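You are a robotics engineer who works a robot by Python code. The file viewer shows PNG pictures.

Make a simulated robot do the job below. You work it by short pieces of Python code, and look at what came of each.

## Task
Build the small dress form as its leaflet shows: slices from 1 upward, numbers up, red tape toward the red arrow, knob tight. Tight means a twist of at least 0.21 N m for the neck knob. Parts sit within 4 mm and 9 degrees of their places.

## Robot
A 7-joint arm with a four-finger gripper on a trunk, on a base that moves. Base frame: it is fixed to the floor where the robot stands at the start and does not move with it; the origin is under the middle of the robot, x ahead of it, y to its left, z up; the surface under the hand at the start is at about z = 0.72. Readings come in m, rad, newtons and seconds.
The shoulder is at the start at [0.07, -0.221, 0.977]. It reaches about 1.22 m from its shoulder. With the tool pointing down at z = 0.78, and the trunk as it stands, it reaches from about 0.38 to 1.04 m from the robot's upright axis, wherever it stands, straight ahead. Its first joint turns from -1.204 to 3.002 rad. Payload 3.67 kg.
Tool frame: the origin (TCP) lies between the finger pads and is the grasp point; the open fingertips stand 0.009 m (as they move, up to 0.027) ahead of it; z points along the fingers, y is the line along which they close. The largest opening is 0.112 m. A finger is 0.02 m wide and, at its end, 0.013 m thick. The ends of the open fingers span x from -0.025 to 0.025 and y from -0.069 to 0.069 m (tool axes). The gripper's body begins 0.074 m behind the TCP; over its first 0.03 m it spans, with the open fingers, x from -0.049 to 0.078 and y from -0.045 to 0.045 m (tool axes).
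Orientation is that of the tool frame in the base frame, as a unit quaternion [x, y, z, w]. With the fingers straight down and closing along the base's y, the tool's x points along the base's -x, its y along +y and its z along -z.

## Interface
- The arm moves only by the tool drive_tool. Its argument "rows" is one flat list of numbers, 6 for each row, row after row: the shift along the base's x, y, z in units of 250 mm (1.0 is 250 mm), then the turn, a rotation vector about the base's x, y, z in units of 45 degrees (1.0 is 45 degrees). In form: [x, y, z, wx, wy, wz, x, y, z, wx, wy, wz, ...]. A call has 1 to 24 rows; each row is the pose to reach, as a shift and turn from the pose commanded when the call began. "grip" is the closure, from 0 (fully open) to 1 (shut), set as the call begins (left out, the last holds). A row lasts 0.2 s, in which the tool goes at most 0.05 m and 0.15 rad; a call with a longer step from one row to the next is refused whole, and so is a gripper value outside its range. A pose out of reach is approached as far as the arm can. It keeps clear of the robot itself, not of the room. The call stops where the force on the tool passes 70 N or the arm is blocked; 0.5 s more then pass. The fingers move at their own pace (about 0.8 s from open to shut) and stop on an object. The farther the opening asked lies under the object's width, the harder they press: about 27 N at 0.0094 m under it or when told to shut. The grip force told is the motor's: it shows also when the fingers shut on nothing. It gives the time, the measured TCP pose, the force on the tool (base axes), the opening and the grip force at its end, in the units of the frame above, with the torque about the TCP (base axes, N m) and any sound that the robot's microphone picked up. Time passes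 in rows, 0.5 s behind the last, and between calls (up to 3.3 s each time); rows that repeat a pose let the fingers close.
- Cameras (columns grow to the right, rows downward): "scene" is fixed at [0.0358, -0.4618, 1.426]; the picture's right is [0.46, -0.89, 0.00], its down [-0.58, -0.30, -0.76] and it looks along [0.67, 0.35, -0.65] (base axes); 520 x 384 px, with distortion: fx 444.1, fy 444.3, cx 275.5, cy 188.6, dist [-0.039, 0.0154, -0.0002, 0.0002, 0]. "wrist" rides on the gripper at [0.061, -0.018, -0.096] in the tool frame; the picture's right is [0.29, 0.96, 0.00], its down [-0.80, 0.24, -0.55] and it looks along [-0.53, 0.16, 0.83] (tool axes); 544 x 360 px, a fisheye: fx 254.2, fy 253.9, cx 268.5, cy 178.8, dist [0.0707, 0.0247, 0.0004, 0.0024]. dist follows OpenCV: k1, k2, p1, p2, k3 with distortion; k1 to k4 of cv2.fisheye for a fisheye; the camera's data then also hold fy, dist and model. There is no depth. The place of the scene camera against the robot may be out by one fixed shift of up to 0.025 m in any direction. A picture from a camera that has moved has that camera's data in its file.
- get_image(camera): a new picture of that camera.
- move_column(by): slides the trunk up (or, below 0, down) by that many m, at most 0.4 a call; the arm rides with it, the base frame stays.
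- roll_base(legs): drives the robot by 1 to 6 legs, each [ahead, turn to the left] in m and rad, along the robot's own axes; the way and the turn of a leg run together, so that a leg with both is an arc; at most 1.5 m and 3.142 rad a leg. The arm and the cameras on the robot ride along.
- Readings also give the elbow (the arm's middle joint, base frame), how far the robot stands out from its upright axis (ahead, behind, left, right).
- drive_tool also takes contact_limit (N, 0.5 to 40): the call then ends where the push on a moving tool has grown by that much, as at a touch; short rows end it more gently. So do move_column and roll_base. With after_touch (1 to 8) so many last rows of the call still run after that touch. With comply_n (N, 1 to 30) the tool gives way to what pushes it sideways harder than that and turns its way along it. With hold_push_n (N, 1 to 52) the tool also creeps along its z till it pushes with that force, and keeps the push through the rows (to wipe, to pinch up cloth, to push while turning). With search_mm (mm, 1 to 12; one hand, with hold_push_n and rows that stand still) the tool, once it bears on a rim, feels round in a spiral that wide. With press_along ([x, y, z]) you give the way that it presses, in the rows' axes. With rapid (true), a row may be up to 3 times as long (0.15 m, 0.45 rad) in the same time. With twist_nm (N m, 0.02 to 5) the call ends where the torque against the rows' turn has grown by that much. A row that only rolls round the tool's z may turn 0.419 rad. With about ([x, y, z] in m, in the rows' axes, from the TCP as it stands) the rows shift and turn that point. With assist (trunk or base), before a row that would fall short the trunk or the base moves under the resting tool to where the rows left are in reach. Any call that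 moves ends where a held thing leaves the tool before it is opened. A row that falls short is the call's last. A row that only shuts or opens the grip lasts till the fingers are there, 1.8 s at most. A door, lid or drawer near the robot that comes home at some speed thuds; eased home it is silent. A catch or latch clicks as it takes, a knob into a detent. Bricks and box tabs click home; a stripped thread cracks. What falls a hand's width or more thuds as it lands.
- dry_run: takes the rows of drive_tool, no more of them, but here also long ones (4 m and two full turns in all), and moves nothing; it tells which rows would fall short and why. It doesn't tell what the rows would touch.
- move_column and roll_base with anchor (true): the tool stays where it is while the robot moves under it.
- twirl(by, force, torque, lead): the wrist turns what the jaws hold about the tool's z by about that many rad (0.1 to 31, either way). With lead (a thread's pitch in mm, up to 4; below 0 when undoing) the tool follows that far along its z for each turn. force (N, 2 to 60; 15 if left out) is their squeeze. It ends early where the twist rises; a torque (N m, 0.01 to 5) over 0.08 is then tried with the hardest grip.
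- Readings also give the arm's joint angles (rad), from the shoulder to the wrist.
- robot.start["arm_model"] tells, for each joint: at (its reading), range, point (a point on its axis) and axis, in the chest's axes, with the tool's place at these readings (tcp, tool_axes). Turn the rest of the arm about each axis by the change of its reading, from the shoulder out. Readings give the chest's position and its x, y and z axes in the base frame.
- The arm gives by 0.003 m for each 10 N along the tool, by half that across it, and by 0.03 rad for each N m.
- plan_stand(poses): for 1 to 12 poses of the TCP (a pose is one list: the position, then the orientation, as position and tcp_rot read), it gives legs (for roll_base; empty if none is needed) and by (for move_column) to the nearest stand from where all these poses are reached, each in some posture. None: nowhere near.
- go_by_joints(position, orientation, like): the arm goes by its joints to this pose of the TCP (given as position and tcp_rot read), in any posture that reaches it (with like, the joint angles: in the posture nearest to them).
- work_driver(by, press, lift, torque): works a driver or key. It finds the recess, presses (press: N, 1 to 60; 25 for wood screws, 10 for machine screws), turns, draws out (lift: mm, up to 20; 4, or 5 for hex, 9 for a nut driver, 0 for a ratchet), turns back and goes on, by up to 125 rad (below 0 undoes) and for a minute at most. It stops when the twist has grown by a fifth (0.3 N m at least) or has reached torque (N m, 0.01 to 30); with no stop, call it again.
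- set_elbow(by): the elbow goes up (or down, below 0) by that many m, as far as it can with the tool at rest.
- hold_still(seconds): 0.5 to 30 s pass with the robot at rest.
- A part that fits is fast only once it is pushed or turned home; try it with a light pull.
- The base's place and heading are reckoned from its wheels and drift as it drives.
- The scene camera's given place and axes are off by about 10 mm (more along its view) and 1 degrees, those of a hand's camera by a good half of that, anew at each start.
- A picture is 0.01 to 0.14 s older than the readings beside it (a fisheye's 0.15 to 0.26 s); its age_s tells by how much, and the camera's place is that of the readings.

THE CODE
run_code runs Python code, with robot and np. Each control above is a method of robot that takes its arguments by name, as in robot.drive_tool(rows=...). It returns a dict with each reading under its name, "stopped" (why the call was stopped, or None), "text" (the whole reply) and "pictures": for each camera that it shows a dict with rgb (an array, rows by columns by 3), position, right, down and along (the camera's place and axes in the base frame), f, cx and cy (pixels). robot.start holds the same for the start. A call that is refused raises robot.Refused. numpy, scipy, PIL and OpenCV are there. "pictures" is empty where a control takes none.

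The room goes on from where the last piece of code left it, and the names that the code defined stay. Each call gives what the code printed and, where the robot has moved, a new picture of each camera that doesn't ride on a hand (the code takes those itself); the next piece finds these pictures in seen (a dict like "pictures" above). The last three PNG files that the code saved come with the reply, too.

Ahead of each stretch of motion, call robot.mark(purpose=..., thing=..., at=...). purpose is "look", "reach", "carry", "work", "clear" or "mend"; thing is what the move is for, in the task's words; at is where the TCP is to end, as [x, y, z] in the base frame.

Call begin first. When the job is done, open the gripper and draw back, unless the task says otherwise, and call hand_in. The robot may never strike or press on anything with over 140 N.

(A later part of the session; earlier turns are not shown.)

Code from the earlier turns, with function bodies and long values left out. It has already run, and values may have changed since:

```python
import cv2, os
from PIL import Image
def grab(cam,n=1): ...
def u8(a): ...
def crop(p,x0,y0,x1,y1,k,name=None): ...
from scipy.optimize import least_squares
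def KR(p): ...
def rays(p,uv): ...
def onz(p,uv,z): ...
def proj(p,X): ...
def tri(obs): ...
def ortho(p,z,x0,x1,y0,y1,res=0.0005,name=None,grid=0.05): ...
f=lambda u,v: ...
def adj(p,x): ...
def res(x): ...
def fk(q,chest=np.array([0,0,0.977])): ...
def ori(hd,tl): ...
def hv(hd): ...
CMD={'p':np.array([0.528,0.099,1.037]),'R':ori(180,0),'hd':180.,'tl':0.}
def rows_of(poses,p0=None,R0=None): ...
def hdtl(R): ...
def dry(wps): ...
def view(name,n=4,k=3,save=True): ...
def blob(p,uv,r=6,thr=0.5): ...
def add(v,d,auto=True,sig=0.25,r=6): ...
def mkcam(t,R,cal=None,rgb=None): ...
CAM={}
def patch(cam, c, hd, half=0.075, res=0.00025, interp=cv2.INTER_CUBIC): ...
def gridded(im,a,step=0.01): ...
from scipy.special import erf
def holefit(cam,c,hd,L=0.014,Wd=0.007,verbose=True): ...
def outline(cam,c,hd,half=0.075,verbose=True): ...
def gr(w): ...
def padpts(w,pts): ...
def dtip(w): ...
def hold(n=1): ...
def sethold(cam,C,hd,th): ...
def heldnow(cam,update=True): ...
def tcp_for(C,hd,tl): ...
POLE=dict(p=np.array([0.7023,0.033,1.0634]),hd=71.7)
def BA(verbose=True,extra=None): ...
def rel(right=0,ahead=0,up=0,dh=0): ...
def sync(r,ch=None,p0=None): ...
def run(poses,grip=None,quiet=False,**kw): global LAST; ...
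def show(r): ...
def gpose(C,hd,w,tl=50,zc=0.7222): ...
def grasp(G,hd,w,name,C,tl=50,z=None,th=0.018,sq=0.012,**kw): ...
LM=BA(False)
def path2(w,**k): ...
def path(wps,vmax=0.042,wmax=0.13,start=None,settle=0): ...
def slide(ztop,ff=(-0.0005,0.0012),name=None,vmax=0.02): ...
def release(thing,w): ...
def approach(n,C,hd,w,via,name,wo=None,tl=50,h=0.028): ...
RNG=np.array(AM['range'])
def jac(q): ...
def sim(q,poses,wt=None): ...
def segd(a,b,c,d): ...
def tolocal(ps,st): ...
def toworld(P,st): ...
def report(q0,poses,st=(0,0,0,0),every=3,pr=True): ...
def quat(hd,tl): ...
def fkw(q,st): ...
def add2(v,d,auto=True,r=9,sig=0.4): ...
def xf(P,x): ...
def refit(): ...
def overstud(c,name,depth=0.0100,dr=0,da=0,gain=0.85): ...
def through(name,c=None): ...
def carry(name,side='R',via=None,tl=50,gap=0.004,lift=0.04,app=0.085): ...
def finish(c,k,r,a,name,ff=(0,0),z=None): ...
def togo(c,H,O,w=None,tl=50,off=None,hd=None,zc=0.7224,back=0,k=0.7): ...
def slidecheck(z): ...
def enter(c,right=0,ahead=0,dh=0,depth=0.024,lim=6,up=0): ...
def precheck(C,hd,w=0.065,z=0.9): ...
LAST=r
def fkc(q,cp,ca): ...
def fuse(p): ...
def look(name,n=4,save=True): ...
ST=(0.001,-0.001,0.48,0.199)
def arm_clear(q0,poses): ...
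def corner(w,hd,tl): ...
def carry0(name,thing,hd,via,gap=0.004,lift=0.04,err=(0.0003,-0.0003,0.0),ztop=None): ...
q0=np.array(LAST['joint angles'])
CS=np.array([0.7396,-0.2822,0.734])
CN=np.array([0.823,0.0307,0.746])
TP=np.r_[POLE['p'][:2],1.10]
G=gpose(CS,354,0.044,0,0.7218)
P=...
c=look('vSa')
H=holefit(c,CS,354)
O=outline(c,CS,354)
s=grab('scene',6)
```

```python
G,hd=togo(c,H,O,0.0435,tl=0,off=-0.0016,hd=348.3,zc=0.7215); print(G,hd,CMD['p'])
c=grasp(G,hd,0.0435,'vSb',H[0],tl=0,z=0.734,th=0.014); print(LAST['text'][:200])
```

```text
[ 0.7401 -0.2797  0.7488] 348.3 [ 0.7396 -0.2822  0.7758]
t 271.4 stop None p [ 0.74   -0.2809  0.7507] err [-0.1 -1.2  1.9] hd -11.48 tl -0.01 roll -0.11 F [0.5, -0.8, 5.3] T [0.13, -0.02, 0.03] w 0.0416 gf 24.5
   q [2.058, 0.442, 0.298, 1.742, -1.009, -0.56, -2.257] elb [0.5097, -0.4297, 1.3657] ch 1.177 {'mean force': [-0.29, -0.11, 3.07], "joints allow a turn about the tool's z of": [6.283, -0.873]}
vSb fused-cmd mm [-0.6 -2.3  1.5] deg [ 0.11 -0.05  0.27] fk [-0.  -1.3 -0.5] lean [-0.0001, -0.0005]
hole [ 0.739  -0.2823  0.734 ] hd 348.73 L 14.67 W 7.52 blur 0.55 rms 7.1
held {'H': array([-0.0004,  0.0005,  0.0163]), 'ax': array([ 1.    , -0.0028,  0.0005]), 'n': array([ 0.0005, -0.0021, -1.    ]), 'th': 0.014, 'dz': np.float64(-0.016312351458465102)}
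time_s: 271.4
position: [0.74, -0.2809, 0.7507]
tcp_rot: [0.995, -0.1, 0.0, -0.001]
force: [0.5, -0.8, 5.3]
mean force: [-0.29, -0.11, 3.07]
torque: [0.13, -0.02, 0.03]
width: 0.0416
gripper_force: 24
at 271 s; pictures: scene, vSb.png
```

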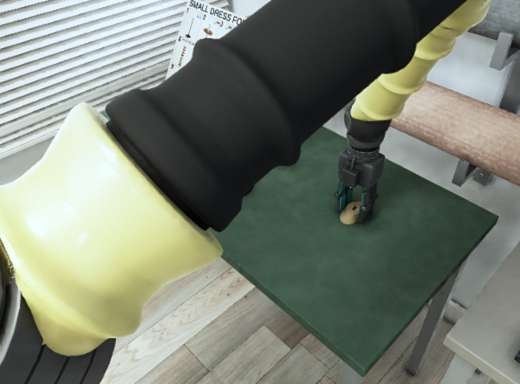

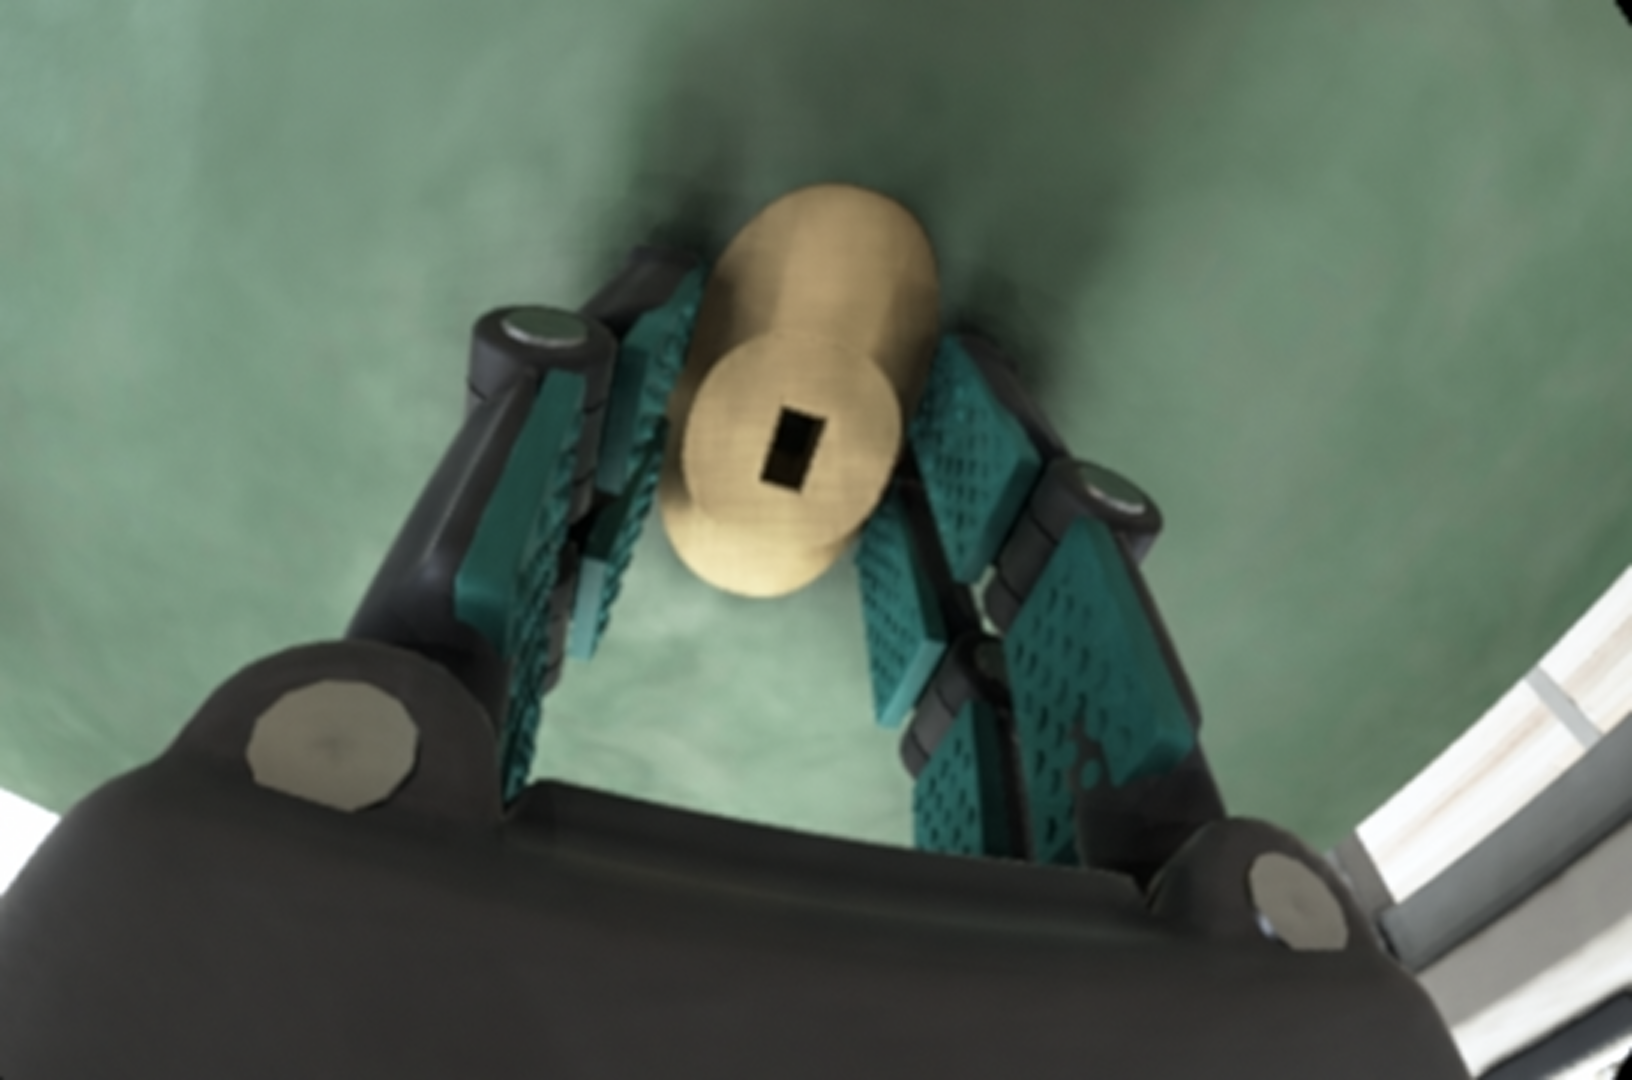

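```python
POLE['p']=np.array([0.7018,0.0330,1.0638])
P=carry0('vSc','shoulder piece',POLE['hd']+180,[((0.728,-0.225,0.93),322,0),((0.696,-0.07,1.10),262,0)],ztop=1.0245,err=(0.0,-0.0003,-0.0006))
print(len(P)); r=run(P); c=through('vSc')
s=grab('scene',6); crop(s,160,0,300,130,7,'sc.png')
```

```text
22
t 276.1 stop None p [0.7027 0.0319 1.0989] err [ 0.6 -0.9  0.2] hd 252.02 tl 0.09 roll 0.07 F [0.0, 1.1, 0.1] T [0.01, 0.0, 0.01] w 0.0416 gf 24.5
   q [2.62, -0.12, 0.387, 1.758, -0.124, -0.866, -0.773] elb [0.3553, -0.1434, 1.6061] ch 1.1769 {"joints allow a turn about the tool's z of": [0.524, -2.967]}
vSc fused-cmd mm [-0.6 -1.2 -0. ] deg [-0.14  0.15 -0.05] fk [-0.2 -1.4 -0.5] lean [0.0001, -0.0001]
hole top [0.7011 0.032  1.0824] stud rel: right -0.34 ahead -1.12 up -18.59
at 276 s; pictures: scene, thr.png, sc.png
```

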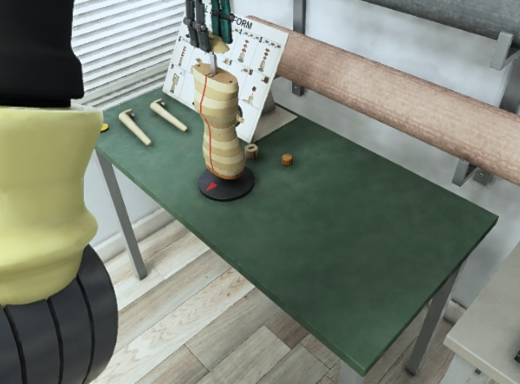

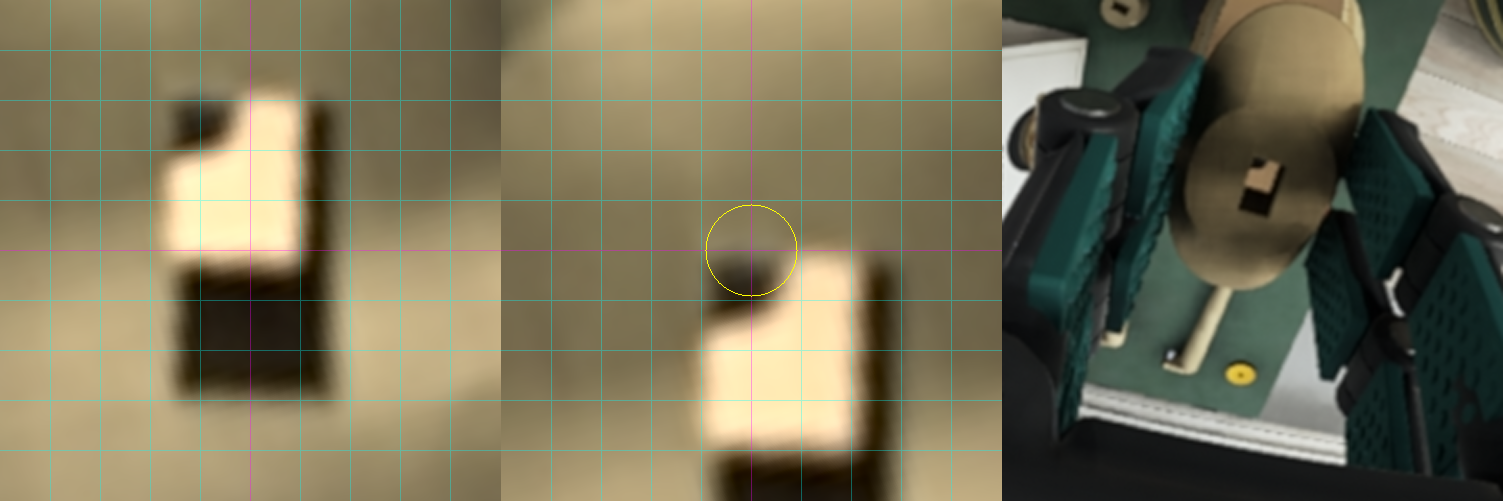

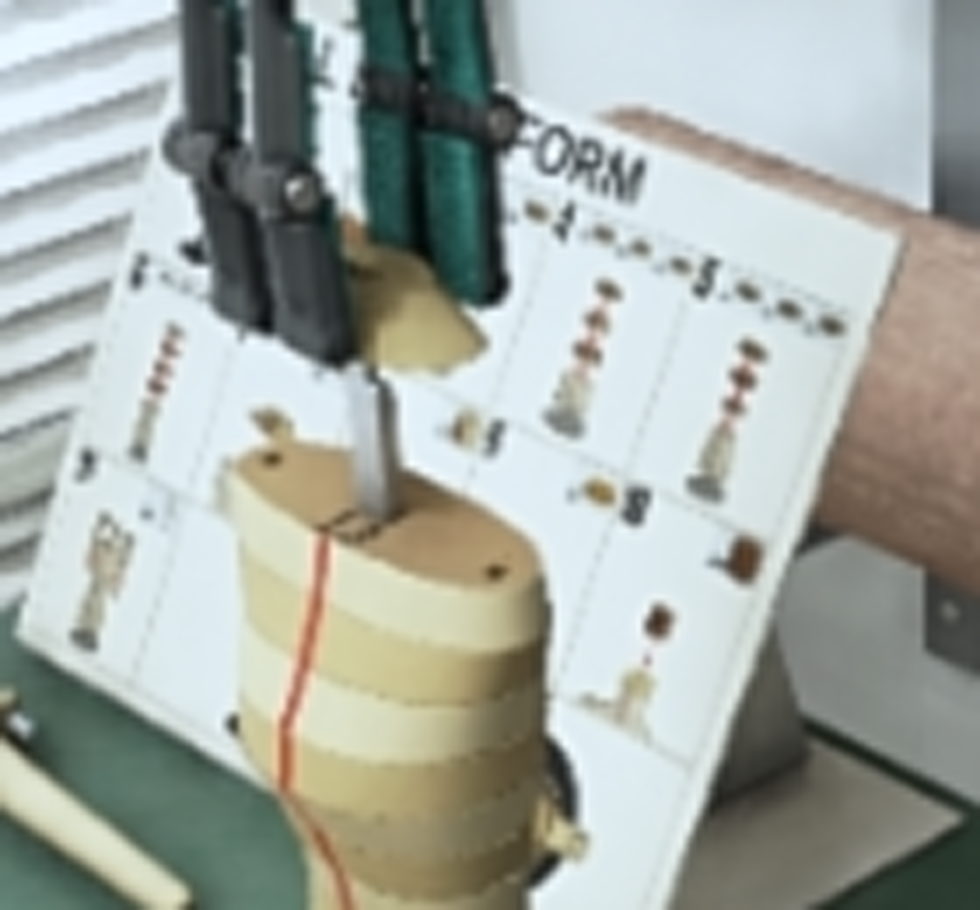

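```python
c=overstud(c,'vSd',gain=0.0,dr=-0.6,da=-0.5)
```

```text
t 277.8 stop None p [0.7036 0.0327 1.0834] err [ 0.7 -0.4 -0.7] hd 252.02 tl 0.09 roll 0.07 F [-0.2, -0.4, -0.8] T [0.03, -0.03, 0.0] w 0.0416 gf 24.6
   q [2.602, -0.126, 0.384, 1.765, -0.127, -0.84, -0.771] elb [0.3676, -0.1416, 1.6013] ch 1.1769 {"joints allow a turn about the tool's z of": [0.524, -2.967]}
vSd fused-cmd mm [-0.4 -1.  -1.2] deg [-0.14  0.18 -0.07] fk [ 0.7 -1.5 -0.9] lean [0.0001, -0.0002]
hole top [0.7021 0.0325 1.0666] stud rel: right 0.44 ahead -0.33 up -2.84
at 278 s; pictures: scene, thr.png
```

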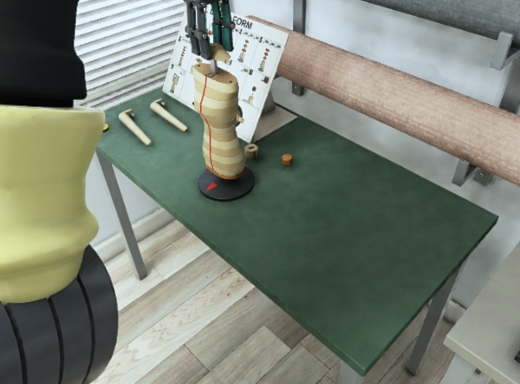

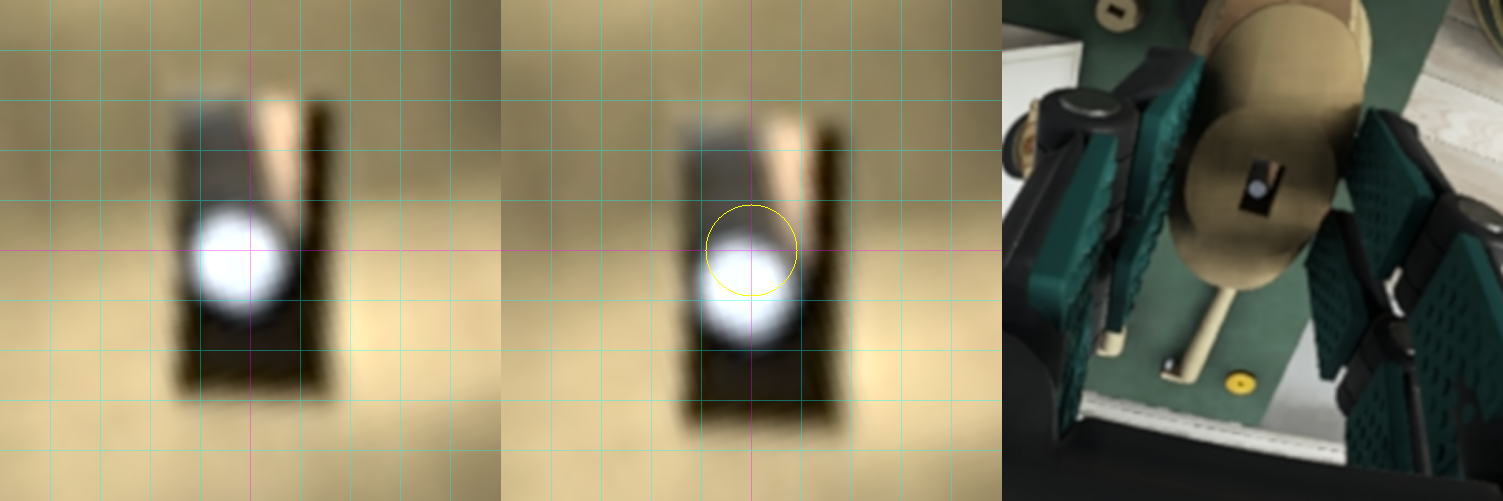

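```python
def sqfit(cam,P,hd,L=0.0066):
    im,a,b=patch(cam,P,hd,0.009,0.0002); g=im[...,0]
    bl=np.linalg.norm(np.array(P)-cam['position'])/254*0.7
    def mod(x):
        ca,sa=np.cos(x[2]),np.sin(x[2]); u=(a-x[0])*ca+(b-x[1])*sa; v=-(a-x[0])*sa+(b-x[1])*ca; s=x[7]*1.414
        m=0.25*(erf((x[4]/2-u)/s)+erf((x[4]/2+u)/s))*(erf((x[3]/2-v)/s)+erf((x[3]/2+v)/s))
        return (x[5]+x[8]*a*100+x[9]*b*100)*(1-m)+x[6]*m,u,v
    dk=cv2.blur(g,(25,25))+2e5*(a*a+b*b); iy,ix=np.unravel_index(dk.argmin(),g.shape)
    x=np.array([a[iy,ix],b[iy,ix],0,L,L,np.percentile(g,70),20,bl,0,0.])
    for it in range(2):
        _,u,v=mod(x); m=(abs(u)<L/2+0.0022)&(abs(v)<L/2+0.0022)
        x=least_squares(lambda x:(mod(x)[0]-g)[m],x,x_scale=[1e-3,1e-3,.1,1e-3,1e-3,10,10,1e-3,10,10],loss='soft_l1',f_scale=8).x
    return np.array(P)+x[0]*hv(hd-90)+x[1]*hv(hd),hd+np.degrees(x[2]),x[3]*1e3,x[4]*1e3
for nm in ['v13e','vSc','vSd']:
    cc=CAM[nm]; A=np.r_[POLE['p'][:2],1.0102]+0.0513*hv(252.07)
    X,h,l,w=sqfit(cc,A,252.07); d=(X-A)*1e3; print(nm,X,round(h,1),round(l,2),round(w,2),'right %.2f ahead %.2f'%(d@hv(162.07),d@hv(252.07)))
    if nm=='v13e':
        X2,h,l,w=sqfit(cc,A-0.1026*hv(252.07),252.07); print(X2,h,l,w,np.linalg.norm(X2-X),(X+X2)/2,np.degrees(np.arctan2(*(X-X2)[1::-1])))
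Image.fromarray(u8(cv2.resize(c['rgb'].astype(np.float32),None,fx=3,fy=3,interpolation=cv2.INTER_CUBIC))).save('w.png')
```

```text
v13e [ 0.6864 -0.0154  1.0102] 252.4 6.51 6.67 right -0.22 ahead -0.55
[0.7177 0.0823 1.0102] 252.19668509373383 6.292830619093524 6.646652966995727 0.10253002526194413 [0.702  0.0335 1.0102] -107.75447825125562
vSc [ 0.6863 -0.0159  1.0102] 251.7 6.26 6.47 right -0.29 ahead -0.02
vSd [ 0.6868 -0.0151  1.0102] 252.8 6.28 6.6 right -0.54 ahead -0.87
at 278 s; pictures: w.png
```

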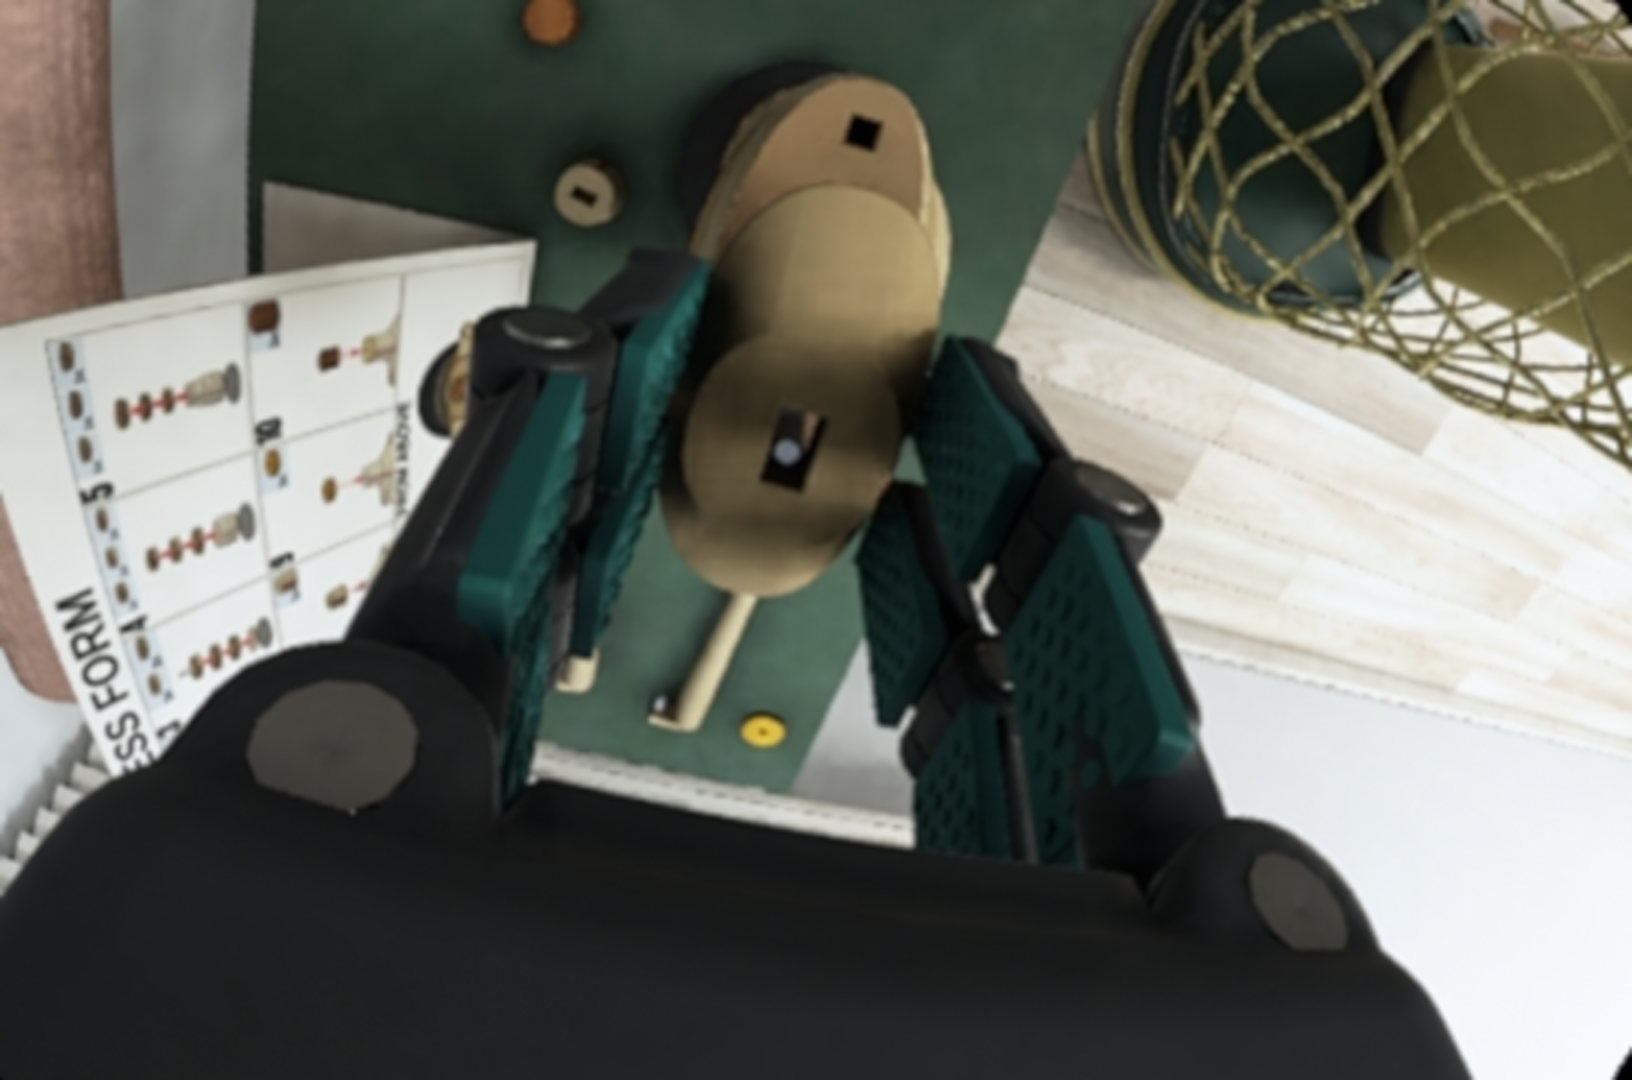

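```python
c=finish(c,14,-0.1,-1.1,'vSe',z=1.0250); print(LAST['text'][:200])
```

```text
t 279.2 stop None p [0.7035 0.0337 1.0724] err [ 0.2 -0.4  1.1] hd 252.02 tl 0.09 roll 0.07 F [-1.0, 1.1, 0.2] T [0.04, 0.01, -0.02] w 0.0416 gf 24.2
   q [2.587, -0.131, 0.38, 1.766, -0.129, -0.82, -0.77] elb [0.3686, -0.1397, 1.5969] ch 1.1769 {"joints allow a turn about the tool's z of": [0.524, -2.967]}
t 280.6 stop None p [0.7034 0.0333 1.0409] err [ 0.1 -0.8 -0.6] hd 252.02 tl 0.09 roll 0.07 F [-0.6, -0.3, 0.4] T [-0.03, 0.03, 0.01] w 0.0416 gf 24.3
   q [2.552, -0.143, 0.374, 1.778, -0.136, -0.771, -0.763] elb [0.3847, -0.1295, 1.581] ch 1.1769 {"joints allow a turn about the tool's z of": [0.524, -2.967]}
vSe fused-cmd mm [-0.5 -1.  -0. ] deg [-0.11  0.11 -0.05] fk [-1.5 -2.7 -2.2] lean [0.0001, -0.0002]
top at [0.7025 0.0336 1.0252] wanted 1.025
time_s: 280.6
position: [0.7034, 0.0333, 1.0409]
tcp_rot: [-0.588, 0.809, 0.0, -0.001]
force: [-0.6, -0.3, 0.4]
torque: [-0.03, 0.03, 0.01]
width: 0.0416
gripper_force: 24.3
joint angles: [2.552, -0.1
at 281 s; pictures: scene, vSe.png, sc.png
```

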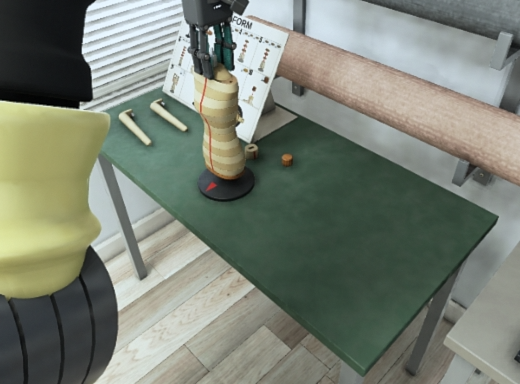

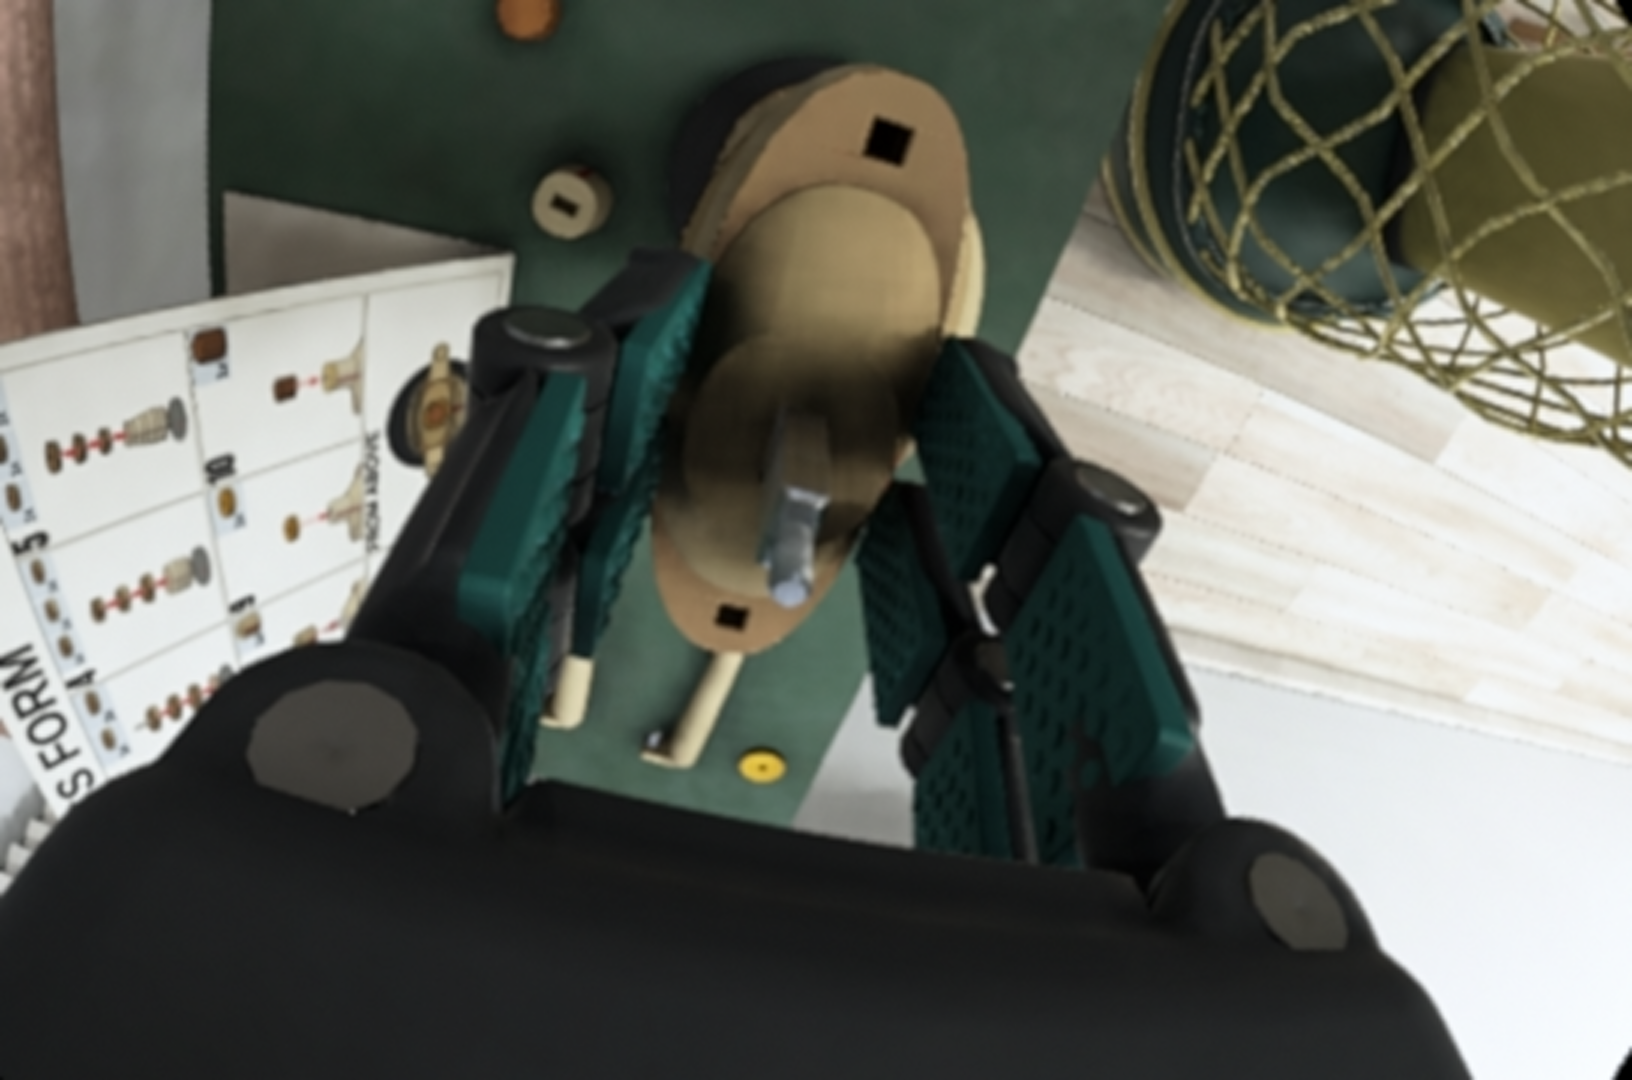

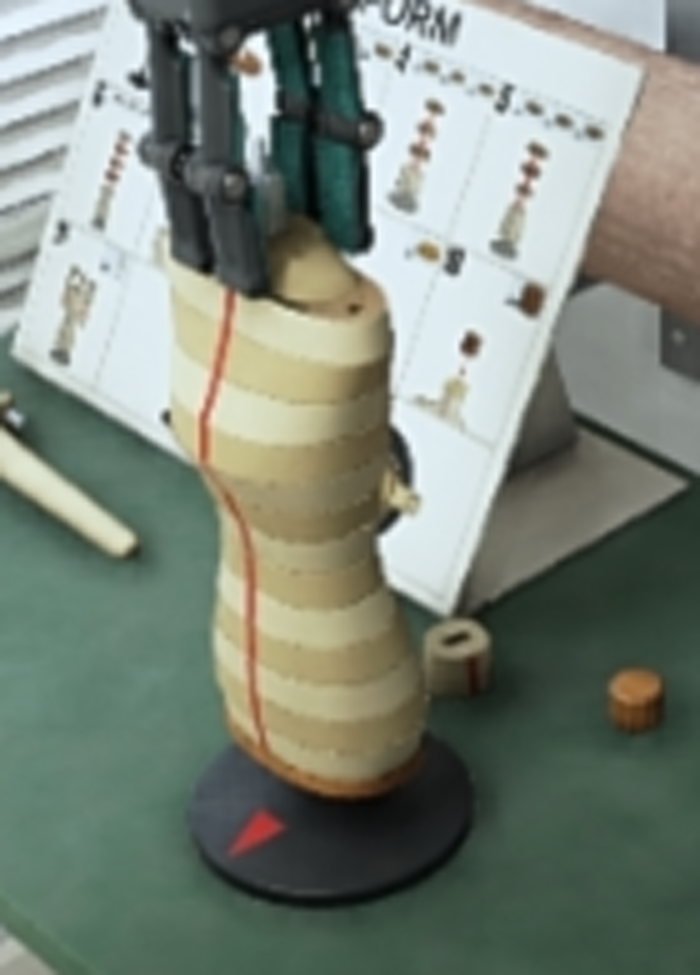

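```python
ims=[]
for nm in ['v12e','v13e','vSe']:
    cc=CAM[nm]; im,a,b=patch(cc,CN,90,0.06,0.00025); ims.append(gridded(im*1.6,a))
    try: holefit(cc,CN,320)
    except Exception as e: print(e)
Image.fromarray(np.hstack(ims)).save('plan.png')
cc=CAM['vSe']; im,a,b=patch(cc,np.r_[CN[:2],0.72],90,0.08,0.0002); Image.fromarray(gridded(im*1.6,a)).save('plan2.png')
print({k:np.round(v,4) for k,v in LM.items()})
q0=np.array(LAST['joint angles'])
for h in (320,):
    G=gpose(CN,h,0.03,0,0.728)
    W=[rel(0,3,30),(np.array([0.74,-0.02,1.10]),275,0),(np.array([0.81,0.0,0.98]),h-10,0),(G+[0,0,0.06],h,0),(G,h,0)]
    P=path(W); report(q0,P,ST,every=2); arm_clear(q0,P); dry(P)
```

```text
hole [0.8234 0.0308 0.746 ] hd 328.58 L 13.99 W 6.67 blur 1.20 rms 3.0
hole [0.8229 0.0302 0.746 ] hd 329.39 L 14.07 W 6.79 blur 1.28 rms 2.1
hole [0.8241 0.0309 0.746 ] hd 327.97 L 14.22 W 6.72 blur 1.31 rms 2.7
{'3': array([0.6832, 0.2132, 0.7381]), '4': array([0.7947, 0.1737, 0.7382]), '9': array([ 0.5499, -0.2191,  0.7381]), '5': array([ 0.6444, -0.2629,  0.7381]), 'neck': array([0.8228, 0.0304, 0.7458]), '2': array([ 0.5099, -0.3674,  0.7381]), '13L': array([ 0.638 , -0.3501,  0.7381]), '13R': array([ 0.6015, -0.4456,  0.7382]), '13': array([ 0.6197, -0.3979,  0.7382]), '1': array([ 0.6996, -0.422 ,  0.7382]), '6': array([ 0.5955, -0.0925,  0.7382]), '11': array([ 0.7029, -0.1463,  0.7381]), 'plate': array([ 0.8062, -0.1832,  0.7285]), '8': array([ 0.9064, -0.1855,  0.7381]), '12': array([ 0.9487, -0.0492,  0.7382]), '10': array([ 0.858 , -0.3366,  0.7382]), '7': array([ 0.845 , -0.4751,  0.7382]), 'sh': array([ 0.7402, -0.2826,  0.7342]), 'wash': array([0.7413, 0.4769, 0.7297]), 'lBR': array([0.8633, 0.0586, 0.7249]), 'lTR': array([1.0055, 0.0122, 0.9853]), 'arrow': array([0.6416, 0.0523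, 0.7298]), 'lfoot': array([1.0452, 0.0001, 0.7229]), 'lBL': array([0.994 , 0.46  , 0.7236]), 'stud': array([0.7021, 0.0335, 1.0638]), 'tabBR': array([ 0.8786, -0.5792,  0.7147])}
0 [0.702 0.033 1.062] 252 0 [ 2.58 -0.13  0.38  1.78 -0.13 -0.8  -0.77] e0.000 elb [ 0.37 -0.14  1.59] wr [0.7  0.03 1.28] fore 0.220 hand 0.002
2 [ 0.722 -0.006  1.096] 265 0 [ 2.58 -0.03  0.39  1.75 -0.23 -0.87 -0.97] e0.000 elb [ 0.38 -0.19  1.6 ] wr [ 0.72 -0.01  1.32] fore 0.257 hand 0.054
4 [ 0.748 -0.02   1.097] 279 0 [ 2.53  0.03  0.42  1.69 -0.33 -0.92 -1.18] e0.000 elb [ 0.4  -0.22  1.58] wr [ 0.75 -0.02  1.32] fore 0.264 hand 0.078
6 [ 0.778 -0.014  1.061] 294 0 [ 2.42  0.05  0.46  1.62 -0.43 -0.92 -1.39] e0.000 elb [ 0.44 -0.23  1.55] wr [ 0.78 -0.01  1.28] fore 0.236 hand 0.090
8 [ 0.807 -0.002  0.992] 308 0 [ 2.29  0.05  0.49  1.55 -0.52 -0.89 -1.58] e0.000 elb [ 0.49 -0.23  1.49] wr [ 0.81 -0.    1.21] fore 0.187 hand 0.111
10 [0.818 0.016 0.912] 316 0 [ 2.16  0.02  0.49  1.49 -0.58 -0.82 -1.67] e0.000 elb [ 0.52 -0.21  1.44] wr [0.82 0.02 1.13] fore 0.135 hand 0.118
12 [0.823 0.03  0.83 ] 320 0 [ 2.04 -0.02  0.47  1.44 -0.62 -0.75 -1.7 ] e0.000 elb [ 0.55 -0.19  1.38] wr [0.82 0.03 1.05] fore 0.095 hand 0.121
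14 [0.823 0.031 0.763] 320 0 [ 1.95 -0.05  0.44  1.39 -0.65 -0.69 -1.69] e0.000 elb [ 0.57 -0.18  1.34] wr [0.82 0.03 0.98] fore 0.079 hand 0.121
15 [0.823 0.031 0.755] 320 0 [ 1.93 -0.05  0.44  1.39 -0.65 -0.69 -1.69] e0.000 elb [ 0.57 -0.18  1.33] wr [0.82 0.03 0.98] fore 0.079 hand 0.121
  fore-pole 0.079  leaflet 0.088 err 0.000 margin 0.27 [ 1.93 -0.05  0.44  1.39 -0.65 -0.69 -1.69] [ 0.57 -0.18  1.33]
every row is in reach
at 281 s; pictures: scene, plan.png, plan2.png
```

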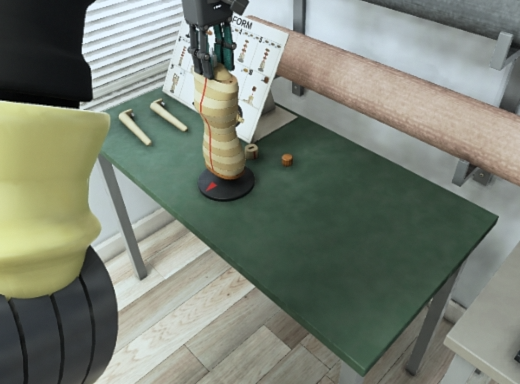

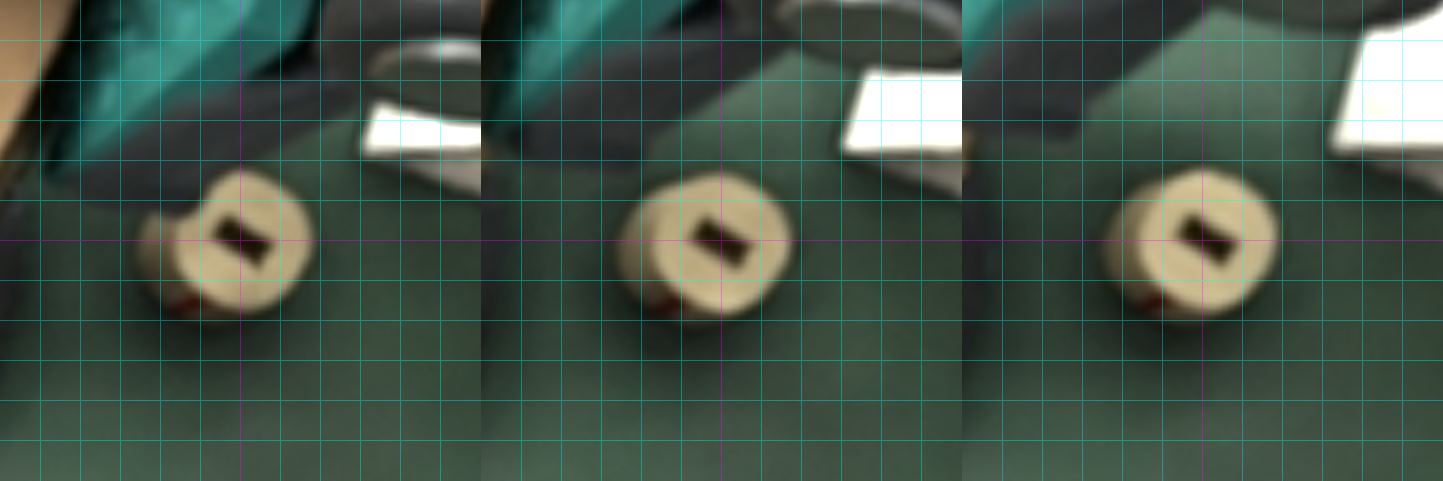

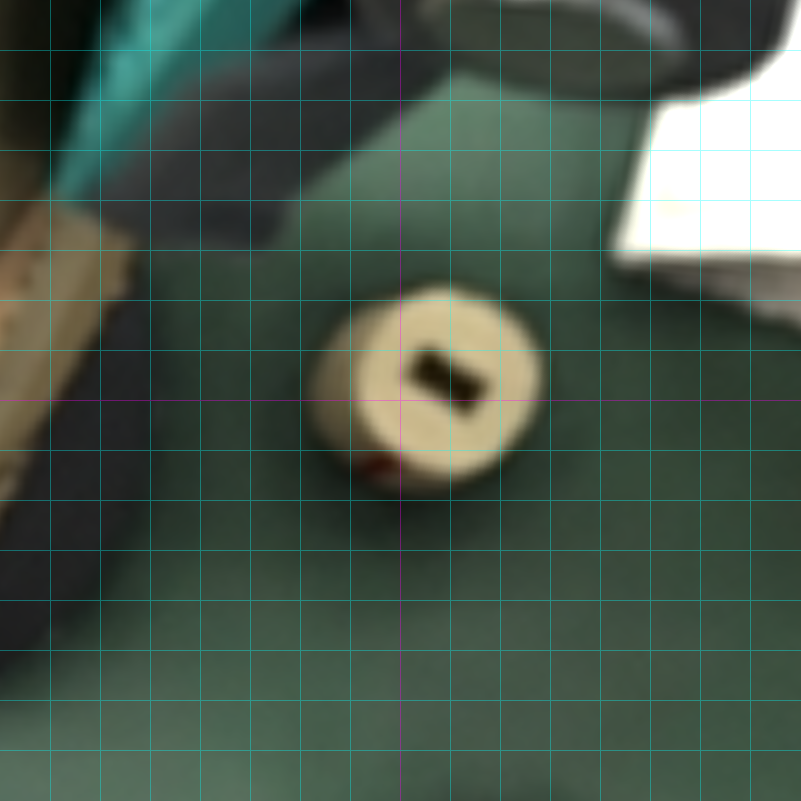

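```python
CN=np.array([0.8232,0.0306,0.746])
def campos(p,hd,tl): return np.array(p)+ori(hd,tl)@np.array([0.062,-0.016,-0.105])
for tl in (0,-5,-8):
    h=328.7; G=np.r_[CN[:2],0.730]-ori(h,tl)@np.array([0,0,0.0265])
    W=[rel(0,3,30),(np.array([0.74,-0.02,1.10]),275,0),(np.array([0.815,0.0,0.98]),h-12,tl),(G+[0,0,0.06],h,tl),(G,h,tl)]
    P=path(W); print(tl,G); arm_clear(q0,P)
    print('  cam-leaflet edge',min(segd(campos(*p),campos(*p)+1e-4,LM['lBR'],LM['lTR']) for p in P))
```

```text
0 [0.8232 0.0306 0.7565]
  fore-pole 0.081  leaflet 0.089 err 0.000 margin 0.27 [ 1.93 -0.03  0.47  1.39 -0.7  -0.7  -1.82] [ 0.57 -0.19  1.33]
  cam-leaflet edge 0.053537122216762836
-5 [0.8252 0.0294 0.7564]
  fore-pole 0.102  leaflet 0.083 err 0.000 margin 0.27 [ 1.89  0.02  0.52  1.34 -0.65 -0.78 -1.9 ] [ 0.58 -0.21  1.31]
  cam-leaflet edge 0.04767255208941497
-8 [0.8264 0.0287 0.7562]
  fore-pole 0.113  leaflet 0.079 err 0.000 margin 0.27 [ 1.87  0.04  0.55  1.31 -0.62 -0.83 -1.94] [ 0.58 -0.22  1.3 ]
  cam-leaflet edge 0.045479045884184
at 281 s; pictures: none, as the robot has not moved
```

```python
robot.mark(purpose='clear',thing='shoulder piece',at=[0.702,0.03,1.10])
run(hold(1),grip=gr(0.051),quiet=True)
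h=328.7; tl=-5; G=np.r_[CN[:2],0.730]-ori(h,tl)@np.array([0,0,0.0265])
robot.mark(purpose='reach',thing='neck',at=[float(v) for v in G])
W=[rel(0,2,35),rel(0,22,62,4),(np.array([0.76,-0.025,1.10]),282,-1),(np.array([0.818,0.0,0.98]),h-12,tl),(G+[0,-0.002,0.07],h,tl),(G+[0,0,0.03],h,tl,0.03)]
P=path(W,settle=1)
for p in P: print(np.round(p[0],3),round(float(p[1]),1))
arm_clear(q0,P)
run(P)
c=look('vNa'); H=holefit(c,CN,h)
Image.fromarray(gridded(*patch(c,H[0],H[1],0.06,0.00015)[:2])).save('plan.png')
s=grab('scene',6); crop(s,160,20,320,215,5,'sc.png')
```

```text
[0.703 0.033 1.062] 252.1
[0.698 0.019 1.099] 254.4
[ 0.704 -0.001  1.103] 261.7
[ 0.724 -0.014  1.102] 269.0
[ 0.746 -0.023  1.101] 276.3
[ 0.763 -0.025  1.099] 283.6
[ 0.777 -0.023  1.088] 290.9
[ 0.791 -0.018  1.068] 298.1
[ 0.803 -0.013  1.041] 305.3
[ 0.814 -0.005  1.006] 312.6
[0.819 0.003 0.966] 318.6
[0.822 0.012 0.925] 323.1
[0.824 0.02  0.885] 326.5
[0.825 0.026 0.844] 328.5
[0.825 0.028 0.81 ] 328.7
[0.825 0.029 0.792] 328.7
[0.825 0.029 0.786] 328.7
[0.825 0.029 0.786] 328.7
  fore-pole 0.104  leaflet 0.096 err 0.000 margin 0.27 [ 1.93  0.03  0.53  1.36 -0.64 -0.8  -1.9 ] [ 0.57 -0.21  1.33]
t 284.9 stop None p [0.8241 0.0276 0.7867] err [-1.1 -1.8  0.3] hd -31.24 tl -5.20 roll 0.14 F [0.3, 0.4, -0.5] T [0.03, -0.01, 0.04] w 0.0509 gf 0.1
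   q [1.93, 0.03, 0.531, 1.361, -0.637, -0.806, -1.904] elb [0.5712, -0.2124, 1.3285] ch 1.1769 {"joints allow a turn about the tool's z of": [5.585, -1.396]}
vNa fused-cmd mm [-0.8 -2.1 -0.1] deg [0.03 0.22 0.07] fk [-0.7 -1.6 -0.4] lean [0.0004, -0.0002]
hole [0.8248 0.0305 0.746 ] hd 328.23 L 14.57 W 7.39 blur 0.54 rms 4.5
at 285 s; pictures: scene, vNa.png, plan.png, sc.png
```

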